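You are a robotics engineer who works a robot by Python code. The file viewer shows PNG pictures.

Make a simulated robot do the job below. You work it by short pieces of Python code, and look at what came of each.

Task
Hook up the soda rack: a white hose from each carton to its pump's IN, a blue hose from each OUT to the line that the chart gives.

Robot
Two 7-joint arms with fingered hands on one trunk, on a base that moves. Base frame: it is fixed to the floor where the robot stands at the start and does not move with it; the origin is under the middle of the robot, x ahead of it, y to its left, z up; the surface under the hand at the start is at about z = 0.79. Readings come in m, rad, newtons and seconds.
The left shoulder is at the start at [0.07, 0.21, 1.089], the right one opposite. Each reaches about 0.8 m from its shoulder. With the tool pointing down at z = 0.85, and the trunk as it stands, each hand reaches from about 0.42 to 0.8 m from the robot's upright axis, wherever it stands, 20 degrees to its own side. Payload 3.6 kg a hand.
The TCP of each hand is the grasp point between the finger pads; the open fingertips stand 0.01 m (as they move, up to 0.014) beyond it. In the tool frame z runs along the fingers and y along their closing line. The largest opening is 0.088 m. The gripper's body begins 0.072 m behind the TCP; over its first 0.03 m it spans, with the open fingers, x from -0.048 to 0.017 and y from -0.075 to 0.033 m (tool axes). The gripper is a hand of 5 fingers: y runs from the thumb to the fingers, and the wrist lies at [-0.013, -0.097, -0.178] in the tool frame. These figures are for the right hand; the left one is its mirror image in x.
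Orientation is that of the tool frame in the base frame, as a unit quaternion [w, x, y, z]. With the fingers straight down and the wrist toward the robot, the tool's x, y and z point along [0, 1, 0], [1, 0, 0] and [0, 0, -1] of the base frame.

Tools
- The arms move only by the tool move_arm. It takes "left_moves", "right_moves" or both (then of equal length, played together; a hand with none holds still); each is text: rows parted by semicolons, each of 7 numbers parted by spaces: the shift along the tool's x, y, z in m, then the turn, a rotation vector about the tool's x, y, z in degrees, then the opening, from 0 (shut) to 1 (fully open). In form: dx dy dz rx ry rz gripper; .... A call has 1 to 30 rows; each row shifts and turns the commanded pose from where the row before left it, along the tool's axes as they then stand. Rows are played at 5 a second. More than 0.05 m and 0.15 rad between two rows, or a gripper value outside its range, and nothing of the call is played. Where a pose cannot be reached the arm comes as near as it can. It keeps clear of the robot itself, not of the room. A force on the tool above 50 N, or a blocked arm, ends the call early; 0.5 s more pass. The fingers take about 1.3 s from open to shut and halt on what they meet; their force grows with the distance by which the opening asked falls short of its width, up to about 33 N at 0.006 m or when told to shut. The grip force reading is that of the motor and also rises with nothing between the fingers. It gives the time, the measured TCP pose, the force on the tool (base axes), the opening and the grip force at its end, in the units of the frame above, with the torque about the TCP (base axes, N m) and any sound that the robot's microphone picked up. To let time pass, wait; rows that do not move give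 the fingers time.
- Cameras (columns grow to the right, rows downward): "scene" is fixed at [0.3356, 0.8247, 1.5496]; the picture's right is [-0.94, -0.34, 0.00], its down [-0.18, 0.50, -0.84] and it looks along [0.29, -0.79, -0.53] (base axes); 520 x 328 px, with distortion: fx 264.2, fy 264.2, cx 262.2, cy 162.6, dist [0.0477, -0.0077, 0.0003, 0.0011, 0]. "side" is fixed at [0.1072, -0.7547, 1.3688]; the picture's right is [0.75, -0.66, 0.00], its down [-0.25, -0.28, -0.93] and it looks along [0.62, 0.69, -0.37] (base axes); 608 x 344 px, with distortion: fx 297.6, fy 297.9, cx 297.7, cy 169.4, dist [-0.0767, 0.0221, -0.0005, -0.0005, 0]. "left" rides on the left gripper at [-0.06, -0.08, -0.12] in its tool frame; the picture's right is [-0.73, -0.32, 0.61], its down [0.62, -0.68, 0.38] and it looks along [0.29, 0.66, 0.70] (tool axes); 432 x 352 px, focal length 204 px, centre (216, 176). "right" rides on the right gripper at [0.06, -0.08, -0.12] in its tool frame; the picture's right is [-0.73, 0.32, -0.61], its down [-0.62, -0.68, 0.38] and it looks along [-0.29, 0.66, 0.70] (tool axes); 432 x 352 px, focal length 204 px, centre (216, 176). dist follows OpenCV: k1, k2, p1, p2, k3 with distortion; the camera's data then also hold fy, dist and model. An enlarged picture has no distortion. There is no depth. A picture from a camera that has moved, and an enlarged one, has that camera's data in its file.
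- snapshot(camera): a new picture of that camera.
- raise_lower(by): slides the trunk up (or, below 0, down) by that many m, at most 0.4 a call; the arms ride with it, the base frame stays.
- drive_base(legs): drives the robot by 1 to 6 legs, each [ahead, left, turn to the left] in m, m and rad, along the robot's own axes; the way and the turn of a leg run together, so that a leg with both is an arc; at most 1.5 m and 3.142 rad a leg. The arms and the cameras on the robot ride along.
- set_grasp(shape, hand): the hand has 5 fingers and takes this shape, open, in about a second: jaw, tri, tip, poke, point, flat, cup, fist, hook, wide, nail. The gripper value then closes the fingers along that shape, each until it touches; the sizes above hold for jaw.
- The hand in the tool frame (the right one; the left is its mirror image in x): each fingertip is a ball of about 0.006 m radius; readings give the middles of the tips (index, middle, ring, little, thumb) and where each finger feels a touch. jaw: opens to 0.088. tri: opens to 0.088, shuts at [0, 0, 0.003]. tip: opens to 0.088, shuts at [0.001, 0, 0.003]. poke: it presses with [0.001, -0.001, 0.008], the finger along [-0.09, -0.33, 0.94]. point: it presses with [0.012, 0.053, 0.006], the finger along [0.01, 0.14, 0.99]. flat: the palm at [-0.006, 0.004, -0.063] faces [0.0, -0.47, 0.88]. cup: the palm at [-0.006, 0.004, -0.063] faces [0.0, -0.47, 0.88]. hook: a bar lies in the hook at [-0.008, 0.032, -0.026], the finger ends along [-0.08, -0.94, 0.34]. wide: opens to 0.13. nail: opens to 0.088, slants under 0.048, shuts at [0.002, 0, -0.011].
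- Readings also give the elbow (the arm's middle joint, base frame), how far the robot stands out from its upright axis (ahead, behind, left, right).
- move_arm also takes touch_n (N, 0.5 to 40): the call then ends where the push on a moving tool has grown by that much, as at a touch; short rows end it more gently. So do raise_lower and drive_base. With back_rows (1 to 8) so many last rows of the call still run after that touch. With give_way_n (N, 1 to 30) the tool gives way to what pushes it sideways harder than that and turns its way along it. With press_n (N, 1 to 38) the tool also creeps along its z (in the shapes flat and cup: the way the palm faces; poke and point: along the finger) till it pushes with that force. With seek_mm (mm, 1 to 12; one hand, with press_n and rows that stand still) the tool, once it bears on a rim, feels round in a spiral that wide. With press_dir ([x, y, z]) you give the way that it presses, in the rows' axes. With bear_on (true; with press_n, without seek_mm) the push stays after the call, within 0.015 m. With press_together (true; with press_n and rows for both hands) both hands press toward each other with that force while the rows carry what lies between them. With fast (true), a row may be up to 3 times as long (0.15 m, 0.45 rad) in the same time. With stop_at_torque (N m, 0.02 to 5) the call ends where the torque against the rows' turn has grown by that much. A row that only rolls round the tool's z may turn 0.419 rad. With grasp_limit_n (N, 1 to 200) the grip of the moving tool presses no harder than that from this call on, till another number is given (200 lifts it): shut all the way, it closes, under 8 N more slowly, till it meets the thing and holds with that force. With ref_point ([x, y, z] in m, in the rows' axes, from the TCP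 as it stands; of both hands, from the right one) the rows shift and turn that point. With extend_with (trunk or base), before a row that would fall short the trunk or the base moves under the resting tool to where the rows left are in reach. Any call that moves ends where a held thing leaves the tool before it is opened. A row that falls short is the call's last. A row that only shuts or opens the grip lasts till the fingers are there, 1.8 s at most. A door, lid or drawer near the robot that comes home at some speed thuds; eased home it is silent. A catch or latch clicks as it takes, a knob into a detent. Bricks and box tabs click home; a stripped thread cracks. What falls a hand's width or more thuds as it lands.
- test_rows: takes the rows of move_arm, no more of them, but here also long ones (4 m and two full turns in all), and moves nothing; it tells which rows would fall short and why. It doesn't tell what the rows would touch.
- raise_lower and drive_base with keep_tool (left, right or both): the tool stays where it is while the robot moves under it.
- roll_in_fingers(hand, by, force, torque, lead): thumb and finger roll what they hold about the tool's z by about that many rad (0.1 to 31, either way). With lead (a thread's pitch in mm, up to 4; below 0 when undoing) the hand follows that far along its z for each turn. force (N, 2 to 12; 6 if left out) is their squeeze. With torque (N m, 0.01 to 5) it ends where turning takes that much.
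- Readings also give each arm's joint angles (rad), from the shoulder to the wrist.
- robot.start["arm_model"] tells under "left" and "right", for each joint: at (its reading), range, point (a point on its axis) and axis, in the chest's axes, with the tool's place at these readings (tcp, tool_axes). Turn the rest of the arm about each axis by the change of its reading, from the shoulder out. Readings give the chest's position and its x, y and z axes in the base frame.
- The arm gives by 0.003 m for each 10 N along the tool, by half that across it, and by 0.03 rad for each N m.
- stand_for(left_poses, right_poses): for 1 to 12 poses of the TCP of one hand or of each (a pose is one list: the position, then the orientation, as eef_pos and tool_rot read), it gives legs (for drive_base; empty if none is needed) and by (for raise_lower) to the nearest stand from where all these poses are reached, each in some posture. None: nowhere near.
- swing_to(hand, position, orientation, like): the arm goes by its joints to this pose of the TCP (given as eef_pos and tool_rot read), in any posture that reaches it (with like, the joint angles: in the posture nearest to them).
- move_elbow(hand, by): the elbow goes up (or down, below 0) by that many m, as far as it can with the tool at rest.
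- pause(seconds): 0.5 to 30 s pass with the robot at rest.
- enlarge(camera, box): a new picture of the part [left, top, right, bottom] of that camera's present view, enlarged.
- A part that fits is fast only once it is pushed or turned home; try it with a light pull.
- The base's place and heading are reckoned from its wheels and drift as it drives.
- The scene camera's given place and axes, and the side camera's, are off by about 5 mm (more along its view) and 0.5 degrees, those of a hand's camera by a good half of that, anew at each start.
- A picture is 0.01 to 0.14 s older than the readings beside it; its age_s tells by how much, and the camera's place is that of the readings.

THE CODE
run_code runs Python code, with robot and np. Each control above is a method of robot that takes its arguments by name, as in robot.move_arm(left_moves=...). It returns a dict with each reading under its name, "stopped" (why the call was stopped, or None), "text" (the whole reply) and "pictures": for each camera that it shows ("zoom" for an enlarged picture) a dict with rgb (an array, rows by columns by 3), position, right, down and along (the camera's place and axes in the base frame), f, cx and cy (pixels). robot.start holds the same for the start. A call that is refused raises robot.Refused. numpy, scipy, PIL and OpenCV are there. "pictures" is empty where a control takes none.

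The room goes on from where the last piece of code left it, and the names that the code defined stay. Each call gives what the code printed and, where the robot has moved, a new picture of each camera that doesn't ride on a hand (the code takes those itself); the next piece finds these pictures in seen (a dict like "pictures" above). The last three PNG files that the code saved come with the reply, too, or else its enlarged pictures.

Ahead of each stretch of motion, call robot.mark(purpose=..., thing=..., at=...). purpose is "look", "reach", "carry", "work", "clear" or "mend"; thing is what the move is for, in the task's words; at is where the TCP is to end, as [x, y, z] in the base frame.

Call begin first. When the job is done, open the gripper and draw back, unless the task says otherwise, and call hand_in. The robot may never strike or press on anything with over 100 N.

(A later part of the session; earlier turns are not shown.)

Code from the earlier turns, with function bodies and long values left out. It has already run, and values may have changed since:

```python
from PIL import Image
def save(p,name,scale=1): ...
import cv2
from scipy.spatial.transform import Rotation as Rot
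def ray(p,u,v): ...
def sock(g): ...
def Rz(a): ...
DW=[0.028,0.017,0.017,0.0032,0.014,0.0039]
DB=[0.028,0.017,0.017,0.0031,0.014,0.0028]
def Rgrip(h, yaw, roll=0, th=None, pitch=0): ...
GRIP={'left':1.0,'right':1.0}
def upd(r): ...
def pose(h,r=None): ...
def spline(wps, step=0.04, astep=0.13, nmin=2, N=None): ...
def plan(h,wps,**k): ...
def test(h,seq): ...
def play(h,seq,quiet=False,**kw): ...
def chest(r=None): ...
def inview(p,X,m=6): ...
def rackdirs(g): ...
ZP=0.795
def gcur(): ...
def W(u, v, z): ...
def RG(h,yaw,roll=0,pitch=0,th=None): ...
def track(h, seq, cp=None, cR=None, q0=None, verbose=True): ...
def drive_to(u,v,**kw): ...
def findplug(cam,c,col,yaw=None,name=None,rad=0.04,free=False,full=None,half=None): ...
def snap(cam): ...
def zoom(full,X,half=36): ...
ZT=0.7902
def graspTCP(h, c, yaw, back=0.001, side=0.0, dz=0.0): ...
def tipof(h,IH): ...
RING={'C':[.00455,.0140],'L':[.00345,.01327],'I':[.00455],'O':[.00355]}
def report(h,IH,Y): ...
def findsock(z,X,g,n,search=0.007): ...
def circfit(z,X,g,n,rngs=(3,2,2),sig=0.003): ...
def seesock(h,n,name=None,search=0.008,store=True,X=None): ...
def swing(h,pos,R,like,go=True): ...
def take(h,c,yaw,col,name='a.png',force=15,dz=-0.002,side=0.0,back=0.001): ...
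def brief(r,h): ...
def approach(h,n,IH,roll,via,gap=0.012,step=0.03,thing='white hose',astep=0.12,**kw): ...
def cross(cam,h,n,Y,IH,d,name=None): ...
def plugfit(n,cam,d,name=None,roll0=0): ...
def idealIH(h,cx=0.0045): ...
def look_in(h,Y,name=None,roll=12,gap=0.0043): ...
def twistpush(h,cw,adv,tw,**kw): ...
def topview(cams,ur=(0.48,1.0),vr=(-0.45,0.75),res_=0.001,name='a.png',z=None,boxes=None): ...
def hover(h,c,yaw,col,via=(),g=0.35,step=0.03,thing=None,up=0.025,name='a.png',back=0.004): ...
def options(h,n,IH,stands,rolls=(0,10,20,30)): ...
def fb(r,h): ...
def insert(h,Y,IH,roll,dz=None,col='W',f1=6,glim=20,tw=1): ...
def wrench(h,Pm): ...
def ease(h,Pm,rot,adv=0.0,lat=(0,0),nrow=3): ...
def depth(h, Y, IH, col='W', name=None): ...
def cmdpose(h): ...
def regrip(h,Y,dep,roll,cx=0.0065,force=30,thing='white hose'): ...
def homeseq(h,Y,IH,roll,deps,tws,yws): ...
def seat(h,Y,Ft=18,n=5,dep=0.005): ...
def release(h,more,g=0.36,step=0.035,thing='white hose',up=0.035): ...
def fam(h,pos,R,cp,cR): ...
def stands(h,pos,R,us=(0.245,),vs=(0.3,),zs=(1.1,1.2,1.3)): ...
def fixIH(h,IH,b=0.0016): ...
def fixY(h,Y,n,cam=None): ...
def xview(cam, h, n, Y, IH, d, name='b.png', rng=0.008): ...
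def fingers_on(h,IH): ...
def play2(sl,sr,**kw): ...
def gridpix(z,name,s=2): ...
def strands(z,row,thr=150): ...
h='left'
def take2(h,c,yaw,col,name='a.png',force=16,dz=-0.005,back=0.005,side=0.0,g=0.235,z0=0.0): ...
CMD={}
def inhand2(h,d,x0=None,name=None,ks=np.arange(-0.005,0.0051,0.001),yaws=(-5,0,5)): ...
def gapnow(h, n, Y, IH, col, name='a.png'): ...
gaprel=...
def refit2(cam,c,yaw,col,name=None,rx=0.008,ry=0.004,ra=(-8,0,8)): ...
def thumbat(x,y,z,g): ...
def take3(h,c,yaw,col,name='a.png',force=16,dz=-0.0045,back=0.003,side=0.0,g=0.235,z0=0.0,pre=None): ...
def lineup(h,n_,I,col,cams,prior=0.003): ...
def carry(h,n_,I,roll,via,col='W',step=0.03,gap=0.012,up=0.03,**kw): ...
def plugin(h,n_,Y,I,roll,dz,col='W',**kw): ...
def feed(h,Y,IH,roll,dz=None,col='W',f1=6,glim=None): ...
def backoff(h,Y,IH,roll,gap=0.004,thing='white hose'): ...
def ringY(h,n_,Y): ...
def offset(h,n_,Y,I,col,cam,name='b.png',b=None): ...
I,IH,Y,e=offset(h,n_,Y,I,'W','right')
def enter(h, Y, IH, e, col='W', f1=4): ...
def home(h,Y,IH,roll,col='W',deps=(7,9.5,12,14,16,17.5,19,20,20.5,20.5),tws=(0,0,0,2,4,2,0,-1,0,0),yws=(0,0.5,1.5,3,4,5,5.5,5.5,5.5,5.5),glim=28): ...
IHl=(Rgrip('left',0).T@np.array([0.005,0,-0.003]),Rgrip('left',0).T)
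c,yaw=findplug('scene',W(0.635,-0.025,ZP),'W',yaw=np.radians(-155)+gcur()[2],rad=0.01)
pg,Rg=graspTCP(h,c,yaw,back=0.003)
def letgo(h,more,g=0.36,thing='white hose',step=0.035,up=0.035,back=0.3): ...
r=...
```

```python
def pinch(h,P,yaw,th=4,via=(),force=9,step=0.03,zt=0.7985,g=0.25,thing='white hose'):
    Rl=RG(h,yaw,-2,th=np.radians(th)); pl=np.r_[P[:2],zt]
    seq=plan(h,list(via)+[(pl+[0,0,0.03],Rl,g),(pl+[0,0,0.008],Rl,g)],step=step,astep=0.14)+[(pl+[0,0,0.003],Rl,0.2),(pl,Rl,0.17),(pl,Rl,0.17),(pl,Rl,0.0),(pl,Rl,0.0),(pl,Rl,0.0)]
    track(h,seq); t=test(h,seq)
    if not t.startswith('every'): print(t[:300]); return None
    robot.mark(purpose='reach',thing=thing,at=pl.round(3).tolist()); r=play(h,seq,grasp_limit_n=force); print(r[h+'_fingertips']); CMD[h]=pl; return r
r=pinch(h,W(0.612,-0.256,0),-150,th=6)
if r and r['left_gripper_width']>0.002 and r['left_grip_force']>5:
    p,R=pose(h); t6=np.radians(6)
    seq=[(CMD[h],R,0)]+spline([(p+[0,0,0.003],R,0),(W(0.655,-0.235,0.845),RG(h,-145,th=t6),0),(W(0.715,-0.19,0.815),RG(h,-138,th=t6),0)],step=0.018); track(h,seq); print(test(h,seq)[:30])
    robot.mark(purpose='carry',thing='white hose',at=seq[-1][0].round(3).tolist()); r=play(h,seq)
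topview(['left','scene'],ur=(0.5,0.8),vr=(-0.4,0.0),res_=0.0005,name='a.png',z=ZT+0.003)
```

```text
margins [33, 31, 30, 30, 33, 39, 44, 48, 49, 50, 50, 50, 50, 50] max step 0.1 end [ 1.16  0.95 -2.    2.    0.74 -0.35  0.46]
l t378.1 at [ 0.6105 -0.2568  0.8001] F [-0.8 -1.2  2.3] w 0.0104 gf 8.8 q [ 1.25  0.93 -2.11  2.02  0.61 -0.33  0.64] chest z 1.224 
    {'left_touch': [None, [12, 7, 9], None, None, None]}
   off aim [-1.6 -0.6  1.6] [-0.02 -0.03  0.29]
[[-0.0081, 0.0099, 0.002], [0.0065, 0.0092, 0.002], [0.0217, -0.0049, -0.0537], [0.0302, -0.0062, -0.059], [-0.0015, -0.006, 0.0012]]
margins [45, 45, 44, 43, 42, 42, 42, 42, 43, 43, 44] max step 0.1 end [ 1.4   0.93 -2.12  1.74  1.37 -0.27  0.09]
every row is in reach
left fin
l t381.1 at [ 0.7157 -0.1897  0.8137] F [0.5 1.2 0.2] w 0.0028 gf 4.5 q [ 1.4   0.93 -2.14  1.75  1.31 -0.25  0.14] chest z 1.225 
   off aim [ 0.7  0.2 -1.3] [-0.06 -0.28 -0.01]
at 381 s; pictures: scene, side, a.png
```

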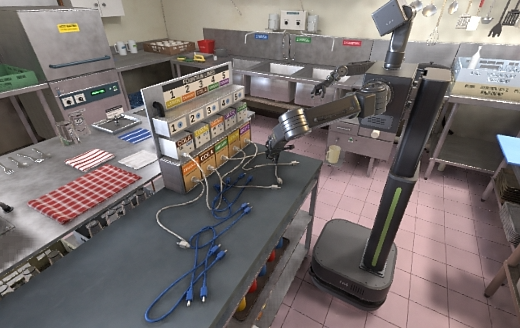

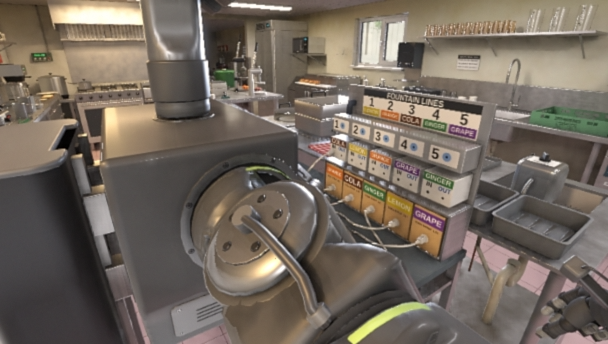

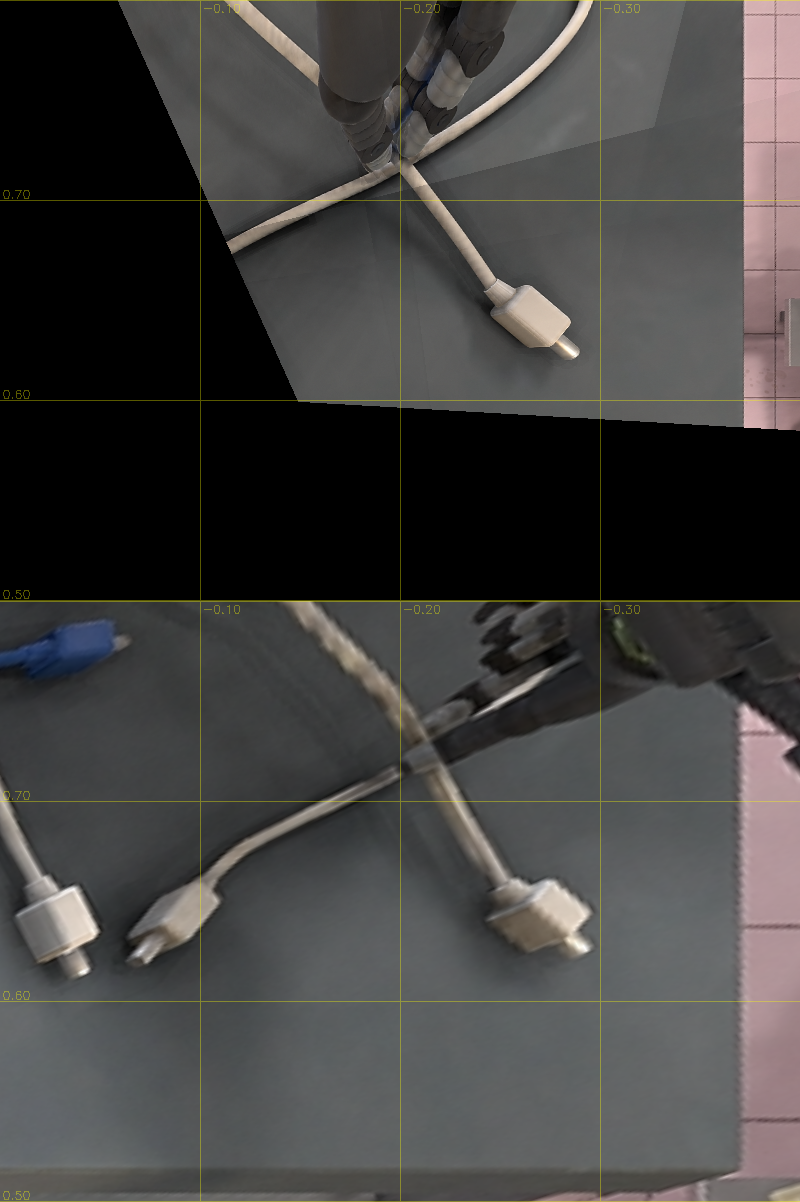

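```python
c,yaw=findplug('left',W(0.642,-0.262,ZP),'W',yaw=np.radians(-130)+gcur()[2],rad=0.01)
p,R=pose(h); pg,Rg=graspTCP(h,c,yaw,back=0.003)
seq=[(p,R,0),(p-[0,0,0.004],R,0.3)]+spline([(p-[0,0,0.004],R,0.3),(p+[0,0,0.018],R,0.35),(pg+[0,0,0.028],Rg,0.35)],step=0.025)[1:]; track(h,seq); t=test(h,seq); print(t[:30])
robot.mark(purpose='reach',thing='white hose',at=pg.round(3).tolist()); r=play(h,seq)
c,yaw,s=refit2(h,c,yaw,'W','a.png'); save(zoom(snap(h),c,90),'b.png',1.5)
```

```text
plug W left [ 0.6407 -0.2604  0.7987] yaw -130.4 moved [-1.   1.8  0. ] score 68 
margins [44, 43, 42, 42, 43, 43, 44, 44] max step 0.05 end [ 1.34  0.94 -2.12  1.9   1.52 -0.18  0.26]
every row is in reach
left fin
l t383.2 at [ 0.6438 -0.2576  0.833 ] F [-0.2 -0.3 -0.3] w 0.0306 gf 0.0 q [ 1.33  0.95 -2.1   1.92  1.46 -0.2   0.31] chest z 1.225 
   off aim [ 0.6 -0.6  1.5] [0.29 0.23 0.04]
refit [ 0.6332 -0.2652  0.7987] yaw -131.1 moved [-1.2 -0.8  0. ] score 57
at 383 s; pictures: scene, side, a.png, b.png
```

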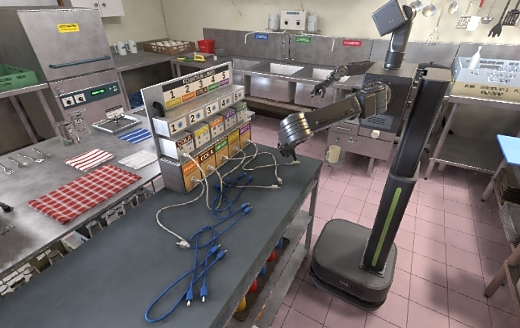

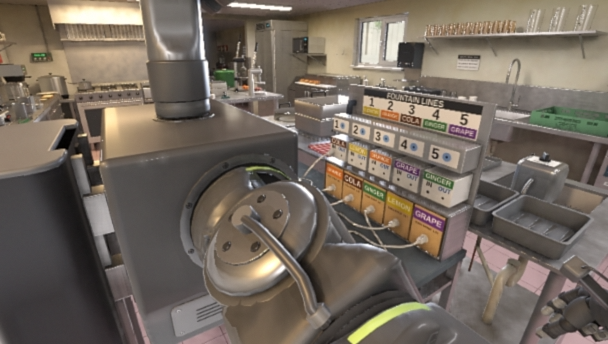

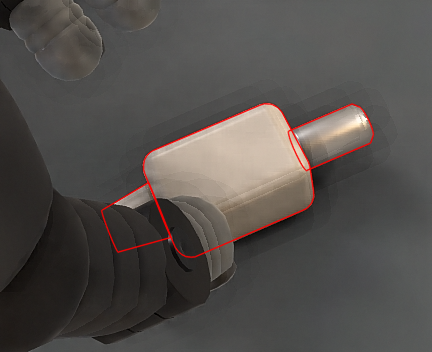

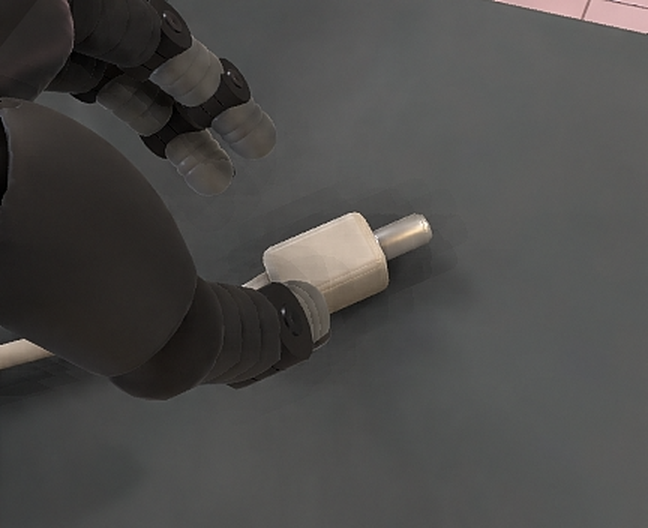

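```python
def check(h,n_,I,col,cams,Y=None,b=0.0022):
    d=DW if col=='W' else DB; I=inhand2(h,d,x0=I,name='a.png',ks=np.arange(-0.003,0.0031,0.001)); p,R=pose(h); X=sock(gcur())[n_]
    Y1=seesock(h,n_,store=False) if Y is None else None
    Y2=fixY(h,Y1,n_) if Y1 is not None else ringY(h,n_,X if Y is None else Y)[0]
    z=zoom(snap(h),Y2,36); uv=circfit(z,Y2,gcur(),n_,sig=1e-4)[3]; im=cv2.resize(z['rgb'].astype(np.uint8),None,fx=2,fy=2,interpolation=cv2.INTER_CUBIC)
    for q in np.round(uv[::4]*2+0.5).astype(int): cv2.circle(im,tuple(map(int,q)),1,(0,255,0),-1)
    A=np.array(Image.open('a.png')); Image.fromarray(np.hstack([A[100:600,200:860],im[100:600,230:630]])).save('a.png')
    dzs=[xview(cam,h,n_,Y2,I,d,nm) for cam,nm in zip(cams,('b.png','c.png'))]; good=[k for k in dzs if k is not None]
    IH=(I[0]+R.T@good[0],I[1]) if good else fixIH(h,I,b); fingers_on(h,IH)
    return I,IH,Y2,report(h,IH,Y2)
I=take3(h,c,yaw,'W'); n_='I4'; roll=26
if I is not None:
    r=carry(h,n_,I,roll,[(W(0.68,-0.25,0.90),RG(h,-105,6),0),(W(0.80,-0.20,0.985),RG(h,-50,20),0)],gap=0.009)
    if r: I,IH,Y,e=check(h,n_,I,'W',('right','side'))
```

```text
l t385.4 at [ 0.6355 -0.2626  0.8027] F [ 2.9 -2.4 10. ] w 0.0137 gf 0.1 q [ 1.18  0.92 -2.02  1.84  1.52 -0.16  0.16] chest z 1.229 
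    {'left_touch': [[-8, 8, 4], [10, 12, 9], None, None, [0, -8, 3]]}
   off aim [-0.3 -0.6  3.7] [-0.67 -0.35 -0.5 ]
in hand: c [ 4.  -2.3 -3.2] rot [-2.   0.8  1.5] sd [0.1 0.  0.5] [0.9 0.5 0.4] e 0.2
   depth bias vs table 1.0
   tips in plug frame (index,middle,thumb) [[5.5, 14.7, 4.3], [-8.0, 14.9, -0.1], [-2.4, -13.3, 0.4]]
margins [58, 57, 57, 50, 46, 43, 41, 40, 41, 42, 45, 46, 41, 36, 37, 37, 37, 37, 32, 28, 25, 30, 32] max step 0.32 end [ 1.71  0.49 -2.07  1.19  1.36 -1.09  2.64]
l t390.6 at [ 0.9384 -0.1572  0.985 ] F [-0.4 -0.6 -0.4] w 0.0109 gf 11.4 q [ 1.58  0.54 -1.8   1.2   1.18 -1.25  2.6 ] chest z 1.225 
    {'left_touch': [[-8, 7, 3], [7, 6, 3], None, None, [0, -10, 1]]}
   off aim [-1.5 -0.2 -2.1] [0.41 0.7  0.53]
in hand: c [ 1.9 -2.6 -2.3] rot [-5.4 -0.8 -1.2] sd [0.1 0.  0.5] [1.2 0.7 0.5] e 0.32
I4 ncc 0.97 off prior [-0.7 -0.6 -0.4] depth corr 0.2 sd 0.7 w 1.0
xview: not in view
xview side ncc 0.98 best shift along ray 2.0 [23, 24, 25, 24, 24, 23, 21, 21, 21, 21, 20, 19, 19, 19, 21, 28, 34, 38, 41, 43, 43, 41, 35, 31, 26, 28, 27, 26, 24, 21, 20, 21, 22]
   tips in plug frame (index,middle,thumb) [[6.1, 12.4, 6.3], [-6.7, 13.0, -0.1], [-0.8, -12.6, 0.7]]
tip-socket [-11.8  -0.   -0.9] axis deg [-1.1  1.9]
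at 391 s; pictures: scene, side, a.png, c.png
```

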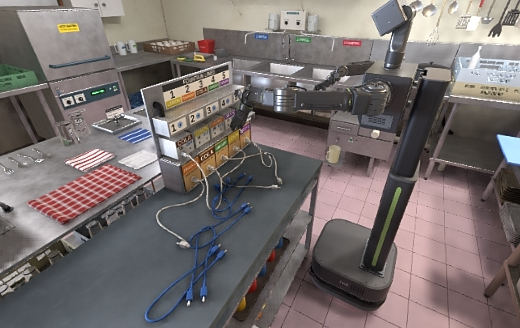

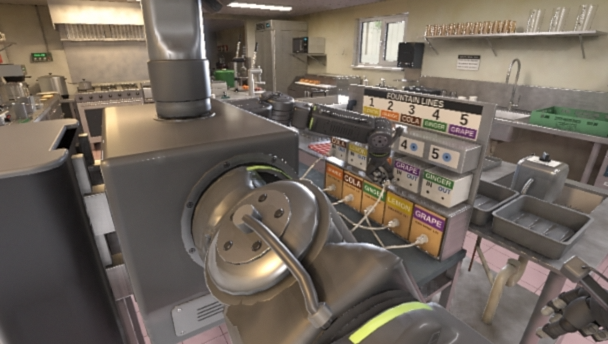

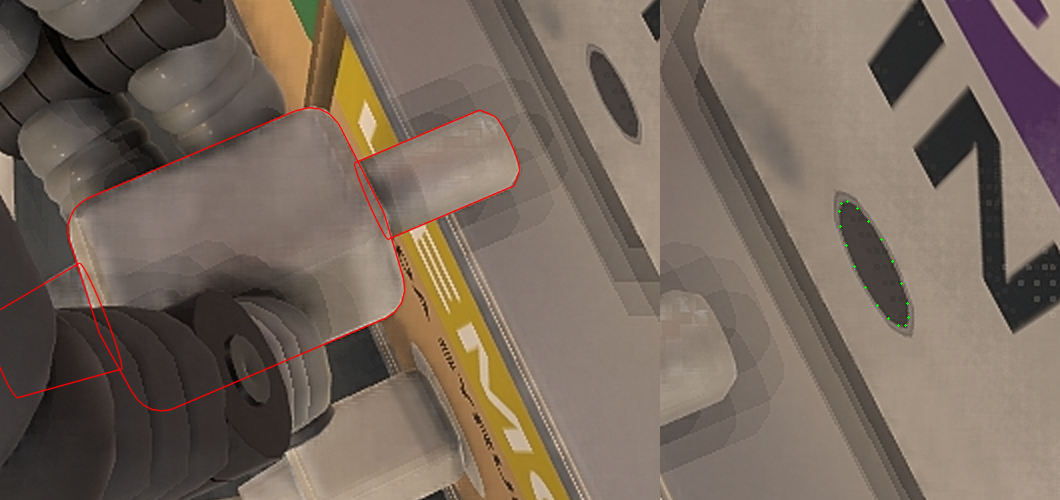

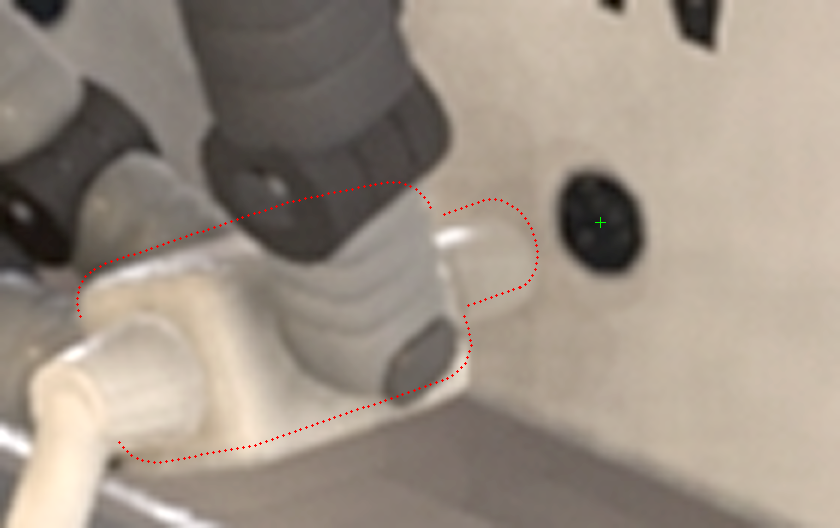

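```python
def enter(h,Y,IH,e,col='W',f1=4):
    # straight shift only: take out the side error, then 5 mm into the hole
    p,R=pose(h); A=Rz(gcur()[2]); lat=-A@np.r_[0,e[1:]]*0.001; nn=rackdirs(gcur())[0]; g=-e[0]*0.001
    robot.mark(purpose='work',thing='white hose' if col=='W' else 'blue hose',at=(p+lat+nn*(g+0.014)).round(3).tolist())
    seq=[(p,R,0),(p+lat+nn*(min(0.0005,g-0.0015) if g<0.005 else (g-0.003)/2),R,0)]+[(p+lat+nn*(g+k),R,0) for k in((-0.003,) if g>=0.005 else ())+(-0.0008,0.0005,0.0025,0.005)]
    r=play(h,seq,quiet=True,touch_n=f1); e=report(h,IH,Y); print('  ',fb(r,h)); CMD[h+'P']=pose(h) if r['stopped'] else seq[-1][:2]
    return e[0]>2.2 and not r['stopped']
def plugin(h,n_,Y,I,IH,e,roll,col='W',**kw):
    d=DW if col=='W' else DB; ok=enter(h,Y,IH,e,col)
    I2=inhand2(h,d,x0=I,name='a.png',ks=np.arange(-0.003,0.0031,0.001)); e2=report(h,fixIH(h,I2,np.linalg.norm(IH[0]-I[0])),Y)
    if not ok or e2[0]<2: print('NOT IN'); save(zoom(snap(h),Y,40),'b.png',2); return False
    ok=home(h,Y,IH,roll,col,**kw); gapnow(h,n_,Y,IH,col); print('snap' if ok else 'NO SNAP'); return ok
def take3(h,c,yaw,col,name='a.png',force=16,dz=-0.0045,back=0.003,side=0.0,g=0.235,z0=0.0,pre=None):
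    pg,Rg=graspTCP(h,c,yaw,dz=dz,side=side,back=back); pg[2]+=z0; p,R=pose(h); zt=pg[2]-dz
    if pre is None:
        top=np.r_[pg[:2],min(p[2],zt+0.014)]
        seq=spline([(p,R,GRIP[h]),(top,Rg,0.29)],step=0.01,astep=0.1)+[(np.r_[pg[:2],zt+0.006],Rg,g+0.02)]
    else: seq=[(p,R,GRIP[h])]+pre
    seq+=[(np.r_[pg[:2],zt+0.001],Rg,g),(pg,Rg,g),(pg,Rg,g),(pg,Rg,0.0),(pg,Rg,0.0),(pg,Rg,0.0)]
    t=test(h,seq)
    if not t.startswith('every'): print(t[:300]); return None
    r=play(h,seq,grasp_limit_n=force); p,R=pose(h); CMD[h]=pg
    I=inhand2(h,DW if col=='W' else DB,name=name); s=1 if h=='right' else -1; cam=p+R@np.array([0.06*s,-0.08,-0.12]); cc=p+R@I[0]; d=(cc-cam)/np.linalg.norm(cc-cam); b=(ZP+z0-cc[2])/d[2]
    print('   depth bias vs table',round(b*1000,1)); fingers_on(h,(I[0]+R.T@d*b,I[1])); return I
e[2]+=0.3
ok=plugin(h,n_,Y,I,IH,e,roll)
```

```text
tip-socket [5.  0.8 0.6] axis deg [-1.1  1.9]
   F [-2.6 -0.2 -0.3] T [-0.01 -0.02 -0.04] gf 15.9 heard None 
in hand: c [ 4.7 -2.4 -2.6] rot [-4.9 -3.7 -4.2] sd [0.1 0.1 0.7] [3.2 1.1 0.9] e 0.37
tip-socket [7.7 0.2 2.2] axis deg [-2.5  5.7]
   camera over by -3.9 tilt 0.0
   F [-13.2  -0.6   0.3] T [-0.02 -0.01 -0.07] gf 28.0 heard snap  t 394.9
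   M [-0.014 -0.079 -0.018] cam u 0.9783
   gap 0.9 side 0.5 yaw 0.2
snap
at 395 s; pictures: scene, side, a.png
```

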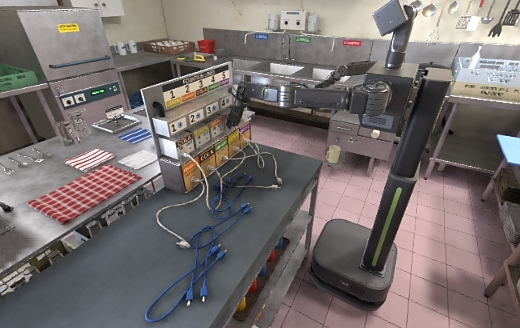

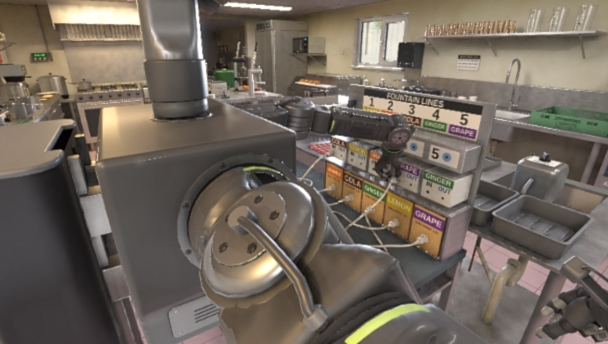

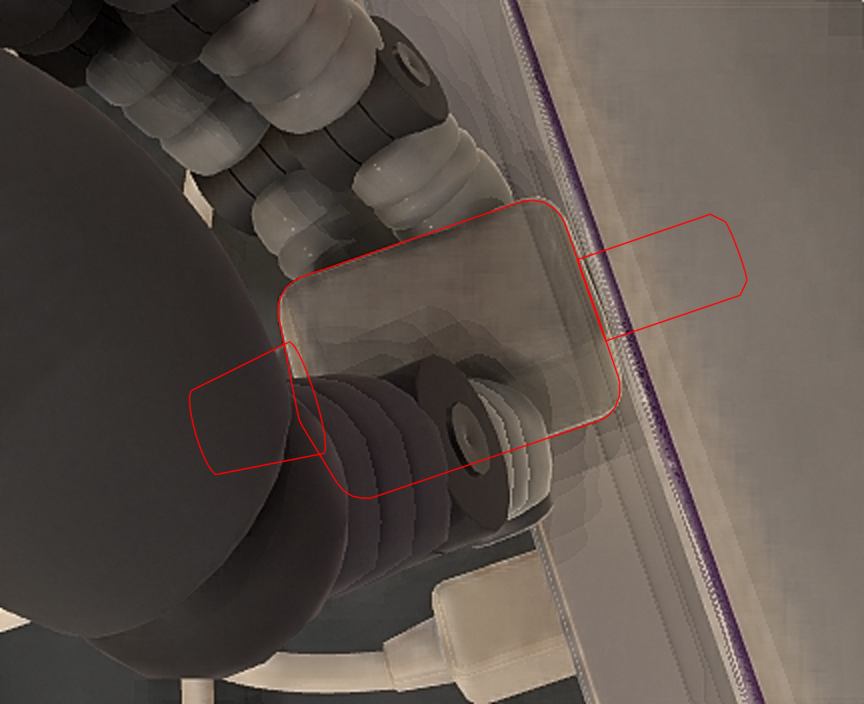

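```python
r=letgo(h,[(W(0.85,-0.12,1.04),RG(h,-50,18),0.35),(W(0.70,-0.10,0.96),RG(h,-125,4),0.35)])
if r:
    robot.mark(purpose='reach',thing='white hose',at=W(0.634,-0.022,0.803).round(3).tolist())
    drive_to(0.245,-0.27)
    topview(['scene'],ur=(0.48,1.0),vr=(-0.42,0.5),res_=0.0008,name='b.png')
    c,yaw=findplug('scene',W(0.635,-0.025,ZP),'W',yaw=np.radians(-155)+gcur()[2],rad=0.02)
    res=hover(h,c,yaw,'W',back=0.003)
```

```text
margins [16, 22, 24, 24, 27, 31, 34, 38, 41, 44, 46, 47, 48, 49, 55, 60, 64, 66, 67, 65, 64, 62] max step 0.24 end [ 1.48  1.31 -1.8   1.77  2.13 -0.79 -0.3 ]
l t400.6 at [ 0.699  -0.0983  0.9581] F [ 0.1  0.1 -0.4] w 0.0317 gf 0.1 q [ 1.6   1.32 -1.94  1.8   2.15 -0.75 -0.31] chest z 1.226 
   off aim [-0.8  1.8 -1.9] [0.01 0.15 0.41]
drove [-0.003  0.096] 0.012 now [ 0.247 -0.271  1.226] hd 0.0001 [0.1986, -0.2971, -0.159] t 402.5 
plug W scene [ 0.6349 -0.0214  0.7987] yaw -154.5 moved [0.4 3.5 0. ] score 68 
margins [55, 61, 57, 55, 54, 54, 52] max step 0.14 end [ 1.1   1.11 -1.74  1.54  2.32 -0.89 -1.06]
l t404.4 at [ 0.6383 -0.0192  0.8267] F [-0.2  0.4  0.1] w 0.0317 gf 0.1 q [ 1.21  1.1  -1.89  1.55  2.4  -0.84 -1.1 ] chest z 1.226 
   off aim [-0.   0.3 -1.8] [ 0.06 -0.13 -0.02]
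refit [ 0.6352 -0.0199  0.7987] yaw -155.7 moved [0.6 1.5 0. ] score 50
at 404 s; pictures: scene, side, b.png, a.png
```

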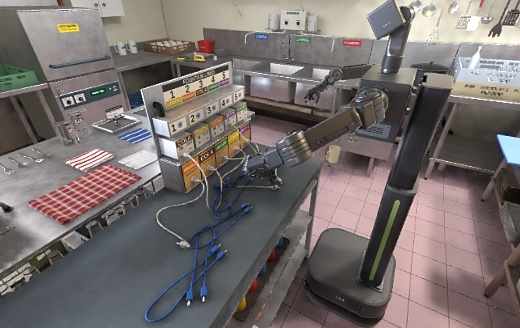

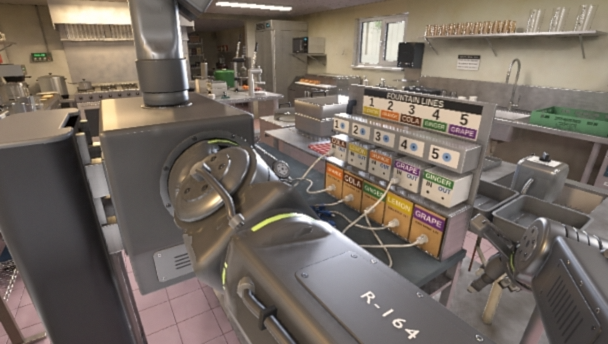

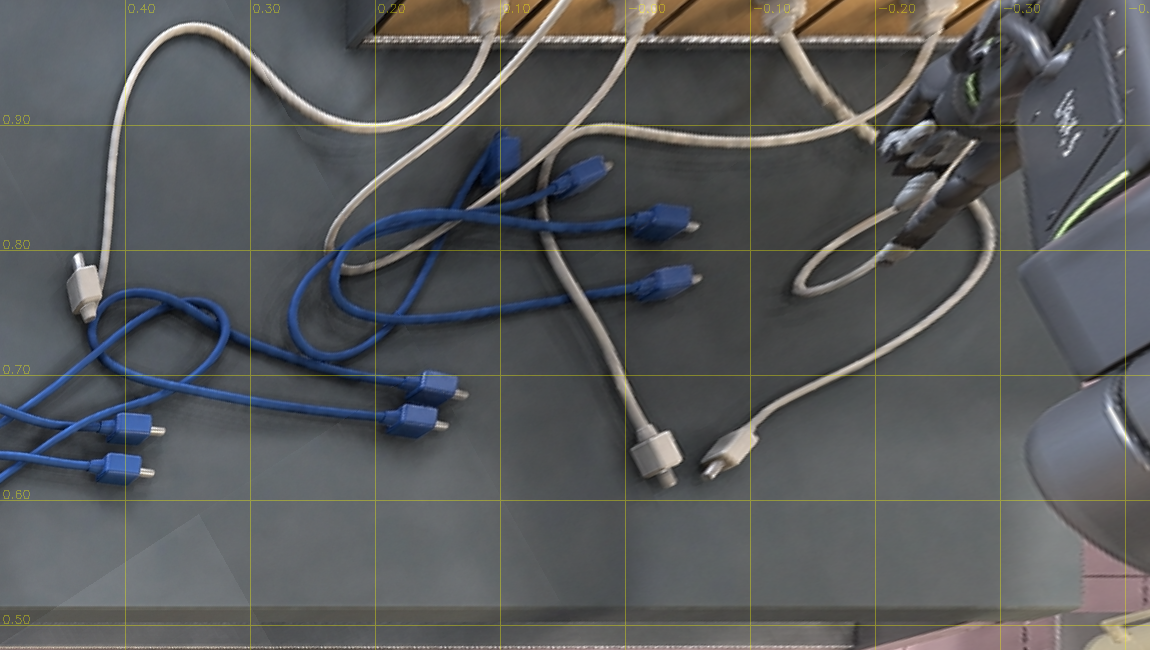

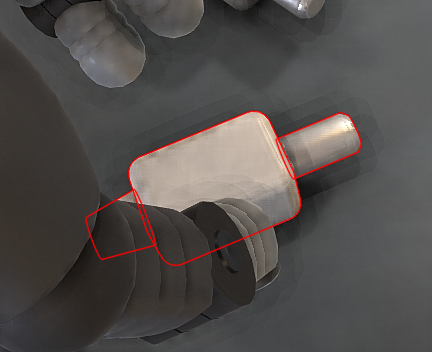

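```python
c,yaw,_=res; I=take3(h,c,yaw,'W',back=0.0035); n_='I2'; roll=24
if I is not None:
    r=carry(h,n_,I,roll,[(W(0.67,-0.03,0.90),RG(h,-125,5),0),(W(0.79,0.02,0.99),RG(h,-55,18),0)],gap=0.009)
    if r: I,IH,Y,e=check(h,n_,I,'W',('right','side'))
```

```text
l t406.9 at [ 0.6396 -0.0174  0.802 ] F [-1.  -0.1  7.7] w 0.0184 gf 16.1 q [ 1.13  1.04 -1.86  1.45  2.44 -0.86 -1.18] chest z 1.226 
    {'left_touch': [[-7, 10, 1], [10, 10, 4], None, None, [-1, -7, 1]]}
   off aim [0.3 0.2 3. ] [-0.31  0.16  0.35]
in hand: c [ 6.3  1.2 -2.9] rot [-1.8  0.7  1.7] sd [0.1 0.  0.5] [0.8 0.5 0.4] e 0.23
   depth bias vs table 0.5
   tips in plug frame (index,middle,thumb) [[0.7, 12.4, 5.3], [-11.1, 12.4, -0.8], [-5.5, -12.5, 2.4]]
margins [43, 44, 50, 57, 63, 72, 68, 63, 60, 58, 57, 56, 57, 58, 61, 56, 52, 48, 43, 38, 33, 32, 32, 33, 34, 36] max step 0.24 end [ 1.67  0.68 -1.99  1.11  1.33 -1.05  2.36]
l t412.9 at [0.9386 0.0597 0.9873] F [-0.1 -0.3 -0.3] w 0.016 gf 16.2 q [ 1.66  0.7  -1.96  1.15  1.28 -1.07  2.39] chest z 1.227 
    {'left_touch': [[-8, 10, 3], [6, 10, 3], None, None, [0, -7, 2]]}
   off aim [ 0.3 -4.5 -1. ] [ 0.26 -0.23  0.02]
in hand: c [ 3.2  0.5 -1.4] rot [-7.  -6.5  5.2] sd [0.1 0.  0.6] [1.6 0.7 0.6] e 0.37
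I2 ncc 0.95 off prior [-1.3  0.2 -0.6] depth corr 0.2 sd 0.7 w 1.0
xview: not in view
xview side ncc 0.96 best shift along ray 2.5 [17, 17, 19, 22, 21, 20, 20, 16, 23, 23, 25, 25, 26, 30, 30, 29, 30, 31, 35, 39, 41, 41, 40, 35, 30, 30, 28, 27, 22, 23, 22, 21, 22]
   tips in plug frame (index,middle,thumb) [[7.0, 11.1, 4.9], [-7.7, 12.9, 1.9], [-2.5, -12.2, 1.8]]
tip-socket [-9.9 -1.3  2.1] axis deg [6.2 5.2]
at 413 s; pictures: scene, side, a.png, c.png
```

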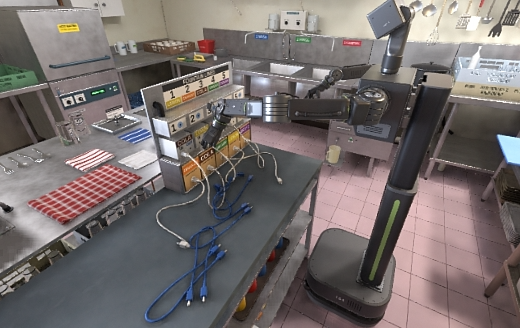

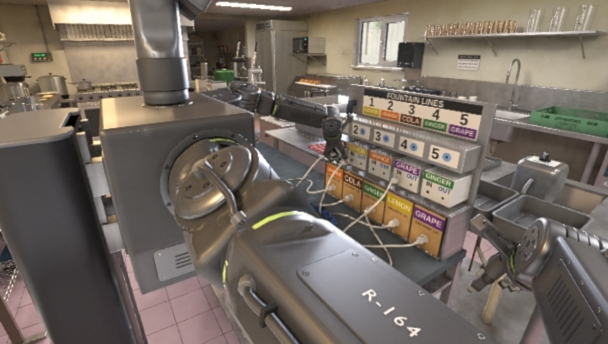

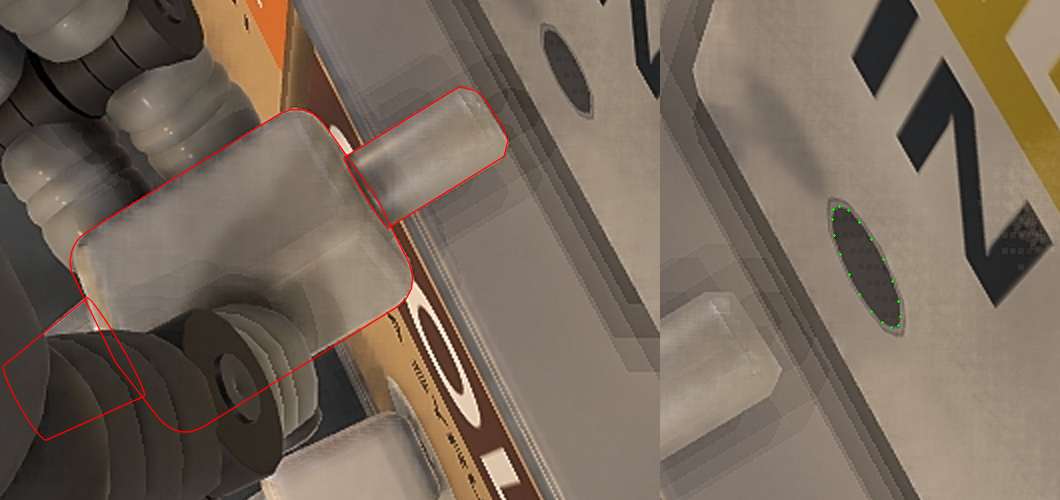

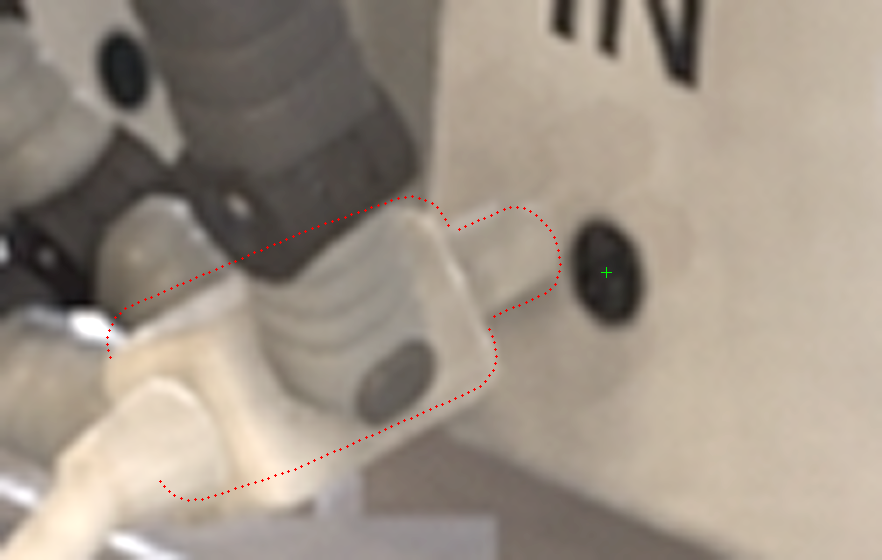

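```python
def soften(h,IH,k=0.4):
    R0=Rgrip(h,0).T; rv=Rot.from_matrix(R0.T@IH[1]).as_rotvec()*np.array([1,k,k]); return IH[0],R0@Rot.from_rotvec(rv).as_matrix()
def plugin(h,n_,Y,I,IH,e,roll,col='W',k=0.5,**kw):
    d=DW if col=='W' else DB; ok=enter(h,Y,IH,e,col)
    I2=inhand2(h,d,x0=I,name='a.png',ks=np.arange(-0.003,0.0031,0.001)); e2=report(h,fixIH(h,I2,np.linalg.norm(IH[0]-I[0])),Y)
    if not ok or e2[0]<2: print('NOT IN'); save(zoom(snap(h),Y,40),'b.png',2); return False
    IHs=soften(h,IH,k); Rp=Rz(-gcur()[2])@pose(h)[1]@IHs[1]; ro=np.degrees(np.arctan2(Rp[2,1],Rp[2,2]))*(1 if h=='right' else -1)
    ok=home(h,Y,IHs,ro,col,**kw); gapnow(h,n_,Y,IHs,col); print('snap' if ok else 'NO SNAP'); return ok
ok=plugin(h,n_,Y,I,IH,e,roll,k=0.4)
```

```text
tip-socket [-0.3  2.   0.5] axis deg [6.2 5.1]
   F [-3.1 -0.3 -0.6] T [ 0.02 -0.02 -0.01] gf 15.7 heard None stopped in row 6 (left hand): the force on the too
in hand: c [ 3.9 -0.7  0.1] rot [-4.  -8.6  4.6] sd [0.1 0.  0.7] [1.7 0.8 0.7] e 0.28
tip-socket [0.2 1.5 3.6] axis deg [6.4 7.5]
NOT IN
at 415 s; pictures: scene, side, a.png, b.png
```

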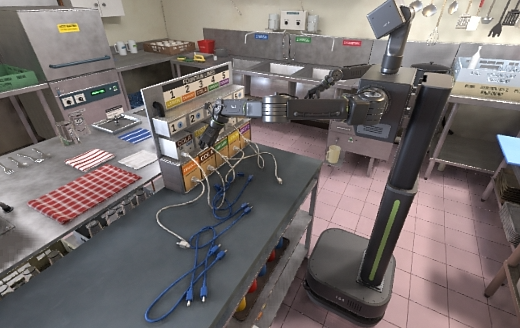

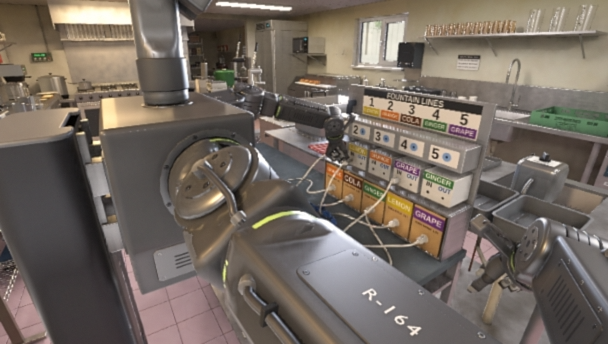

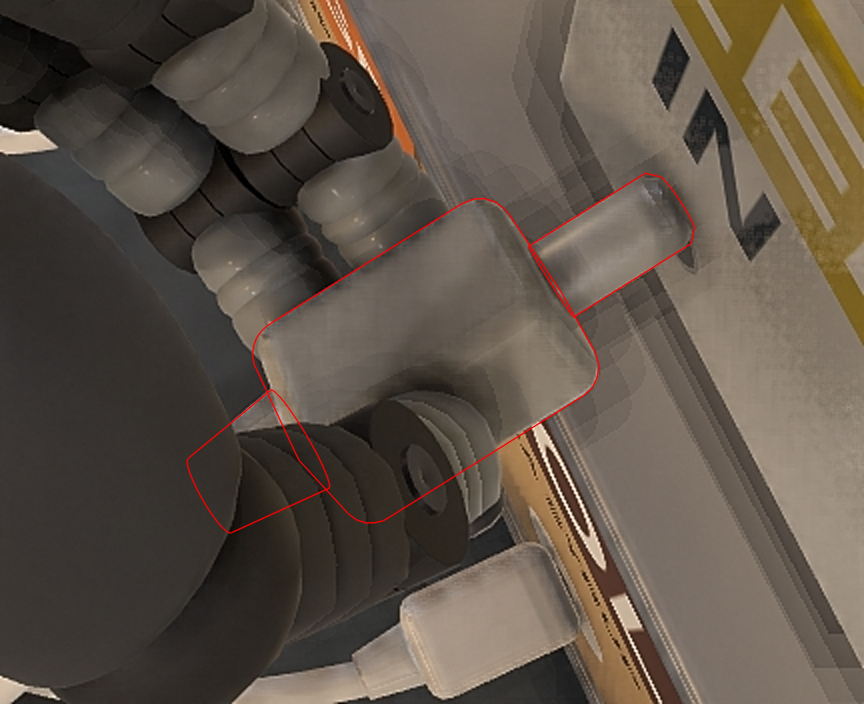

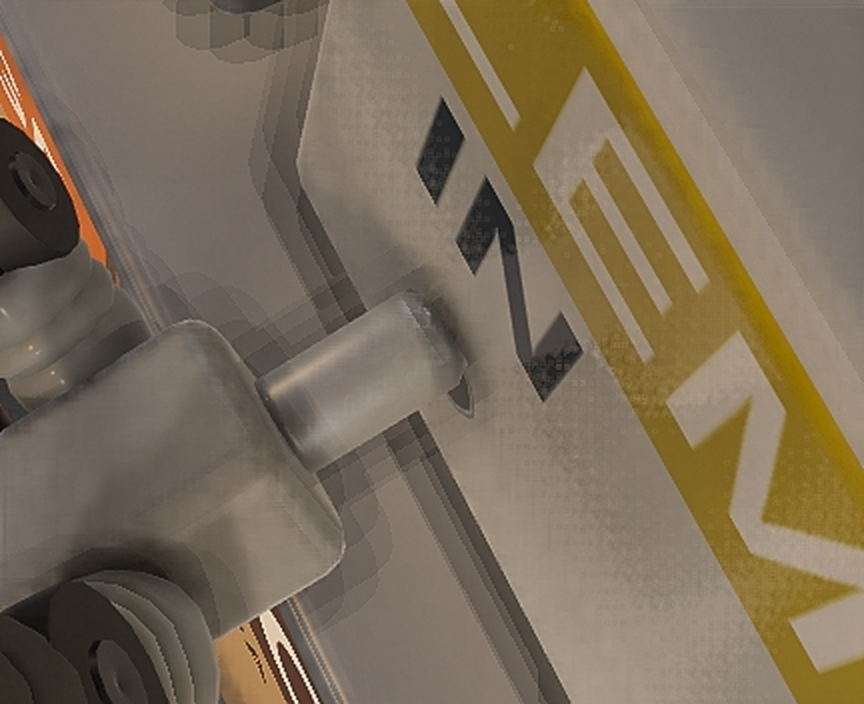

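```python
def reaim(h,IH,Y,gap=0.003,k=0.5,lat=None,thing='white hose',purpose='mend'):
    # bring the tip to 'gap' before the hole, taking out part of the tilt
    p,R=pose(h); nn,l=rackdirs(gcur()); tp,Rp=tipof(h,IH); w=np.cross(Rp[:,0],nn); T=Rot.from_rotvec(w*k).as_matrix(); tgt=Y-nn*gap
    p1=tgt+T@(p-tp); robot.mark(purpose=purpose,thing=thing,at=p1.round(3).tolist()); g0=(Y-tp)@nn
    seq=[(p,R,0)]+([(p-nn*0.0025,R,0)] if g0<0.001 else [])+spline([(p-nn*0.0025*(g0<0.001),R,0),(p1,T@R,0)],step=0.005,astep=0.05)[1:]+[(p1,T@R,0)]
    return play(h,seq)
I2=inhand2(h,DW,x0=I); reaim(h,fixIH(h,I,0.0025),Y,k=0.45); I,IH,Y,e=check(h,n_,I,'W',('side',),Y=Y)
```

```text
in hand: c [ 3.9 -0.8  0.3] rot [-4.2 -8.4  4.7] sd [0.1 0.  0.7] [1.6 0.8 0.7] e 0.29
l t416.2 at [0.9463 0.062  0.9881] F [-0.5 -0.5 -1.2] w 0.0171 gf 16.0 q [ 1.63  0.65 -1.93  1.03  1.35 -1.08  2.23] chest z 1.227 
    {'left_touch': [[-8, 11, 3], [7, 11, 2], None, None, [0, -6, 1]]}
   off aim [ 0.7 -0.6  1.7] [-0.25  0.26 -0.36]
in hand: c [ 4.   0.5 -0.9] rot [-5.8 -7.4  6.1] sd [0.1 0.  0.6] [1.8 0.7 0.6] e 0.37
xview side ncc 0.74 best shift along ray 3.5 [13, 12, 16, 20, 25, 26, 26, 27, 27, 24, 24, 23, 22, 21, 23, 26, 27, 28, 29, 29, 27, 27, 32, 38, 38, 35, 33, 32, 32, 30, 26, 23, 23]
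   tips in plug frame (index,middle,thumb) [[6.4, 10.7, 4.9], [-7.0, 12.5, 2.1], [-2.4, -12.3, 2.7]]
tip-socket [-1.8 -1.9  1.3] axis deg [4.2 3.1]
at 416 s; pictures: scene, side, a.png, b.png
```

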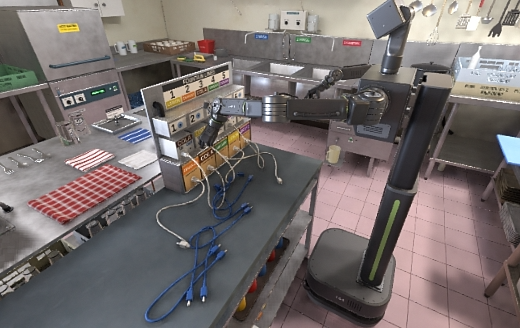

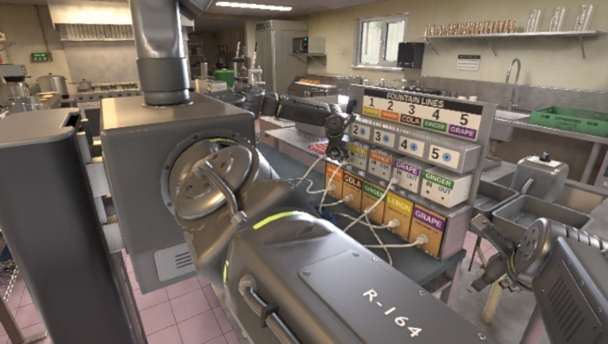

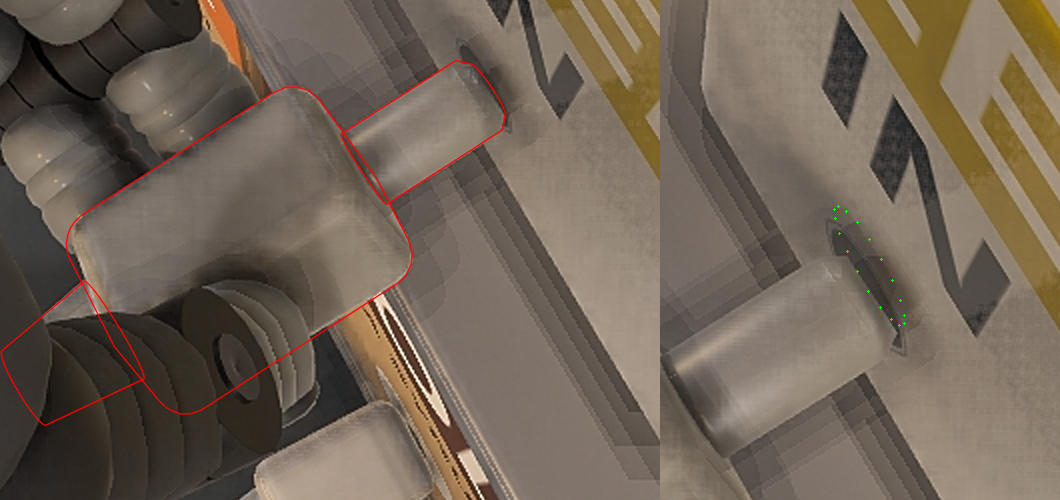

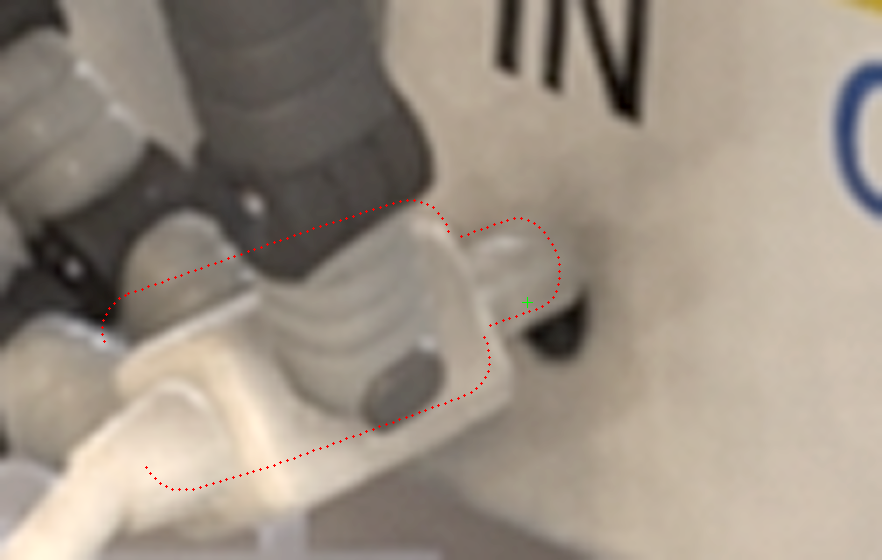

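```python
print(RING, DW, DB)
def holeray(cam,n,X,half=None):
    full=snap(cam)
    if not inview(full,X): return None
    z=zoom(full,X,half or (36 if cam in('left','right') else int(full['rgb'].shape[1]/13))); f=findsock(z,X,gcur(),n,0.006)
    if f[1]<0.85: return None
    o,dv=ray(z,*f[0]); Y1=o+dv*((X-o)@dv); return circfit(z,Y1,gcur(),n,sig=1e-4)[0]-X,f[1]
S=sock(gcur())
for cam in('side','left'):
    for n2 in('O2','O1','I3','O3','L2'):
        o=holeray(cam,n2,S[n2]); print(cam,n2,None if o is None else ((Rz(-gcur()[2])@o[0]*1000).round(1),round(o[1],2)))
print((Rz(-gcur()[2])@(Y-S['I2'])*1000).round(1))
```

```text
{'C': [0.00455, 0.014], 'L': [0.00345, 0.01327], 'I': [0.00455], 'O': [0.00355]} [0.028, 0.017, 0.017, 0.0032, 0.014, 0.0039] [0.028, 0.017, 0.017, 0.0031, 0.014, 0.0028]
side O2 (array([-0.1,  0.1, -0. ]), 0.99)
side O1 None
side I3 (array([-0.1,  0.1,  0.1]), 0.99)
side O3 (array([ 0. , -0.1, -0. ]), 0.99)
side L2 (array([-0. ,  0. , -0.1]), 0.98)
left O2 (array([-1.8,  0.8, -0.5]), 0.98)
left O1 (array([-2. ,  0.7, -0. ]), 0.93)
left I3 (array([-1.7,  0.6, -0.7]), 0.99)
left O3 None
left L2 None
[-1.  2.  0.]
at 416 s; pictures: 1604_zoom.png, 1606_zoom.png, 1608_zoom.png
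```

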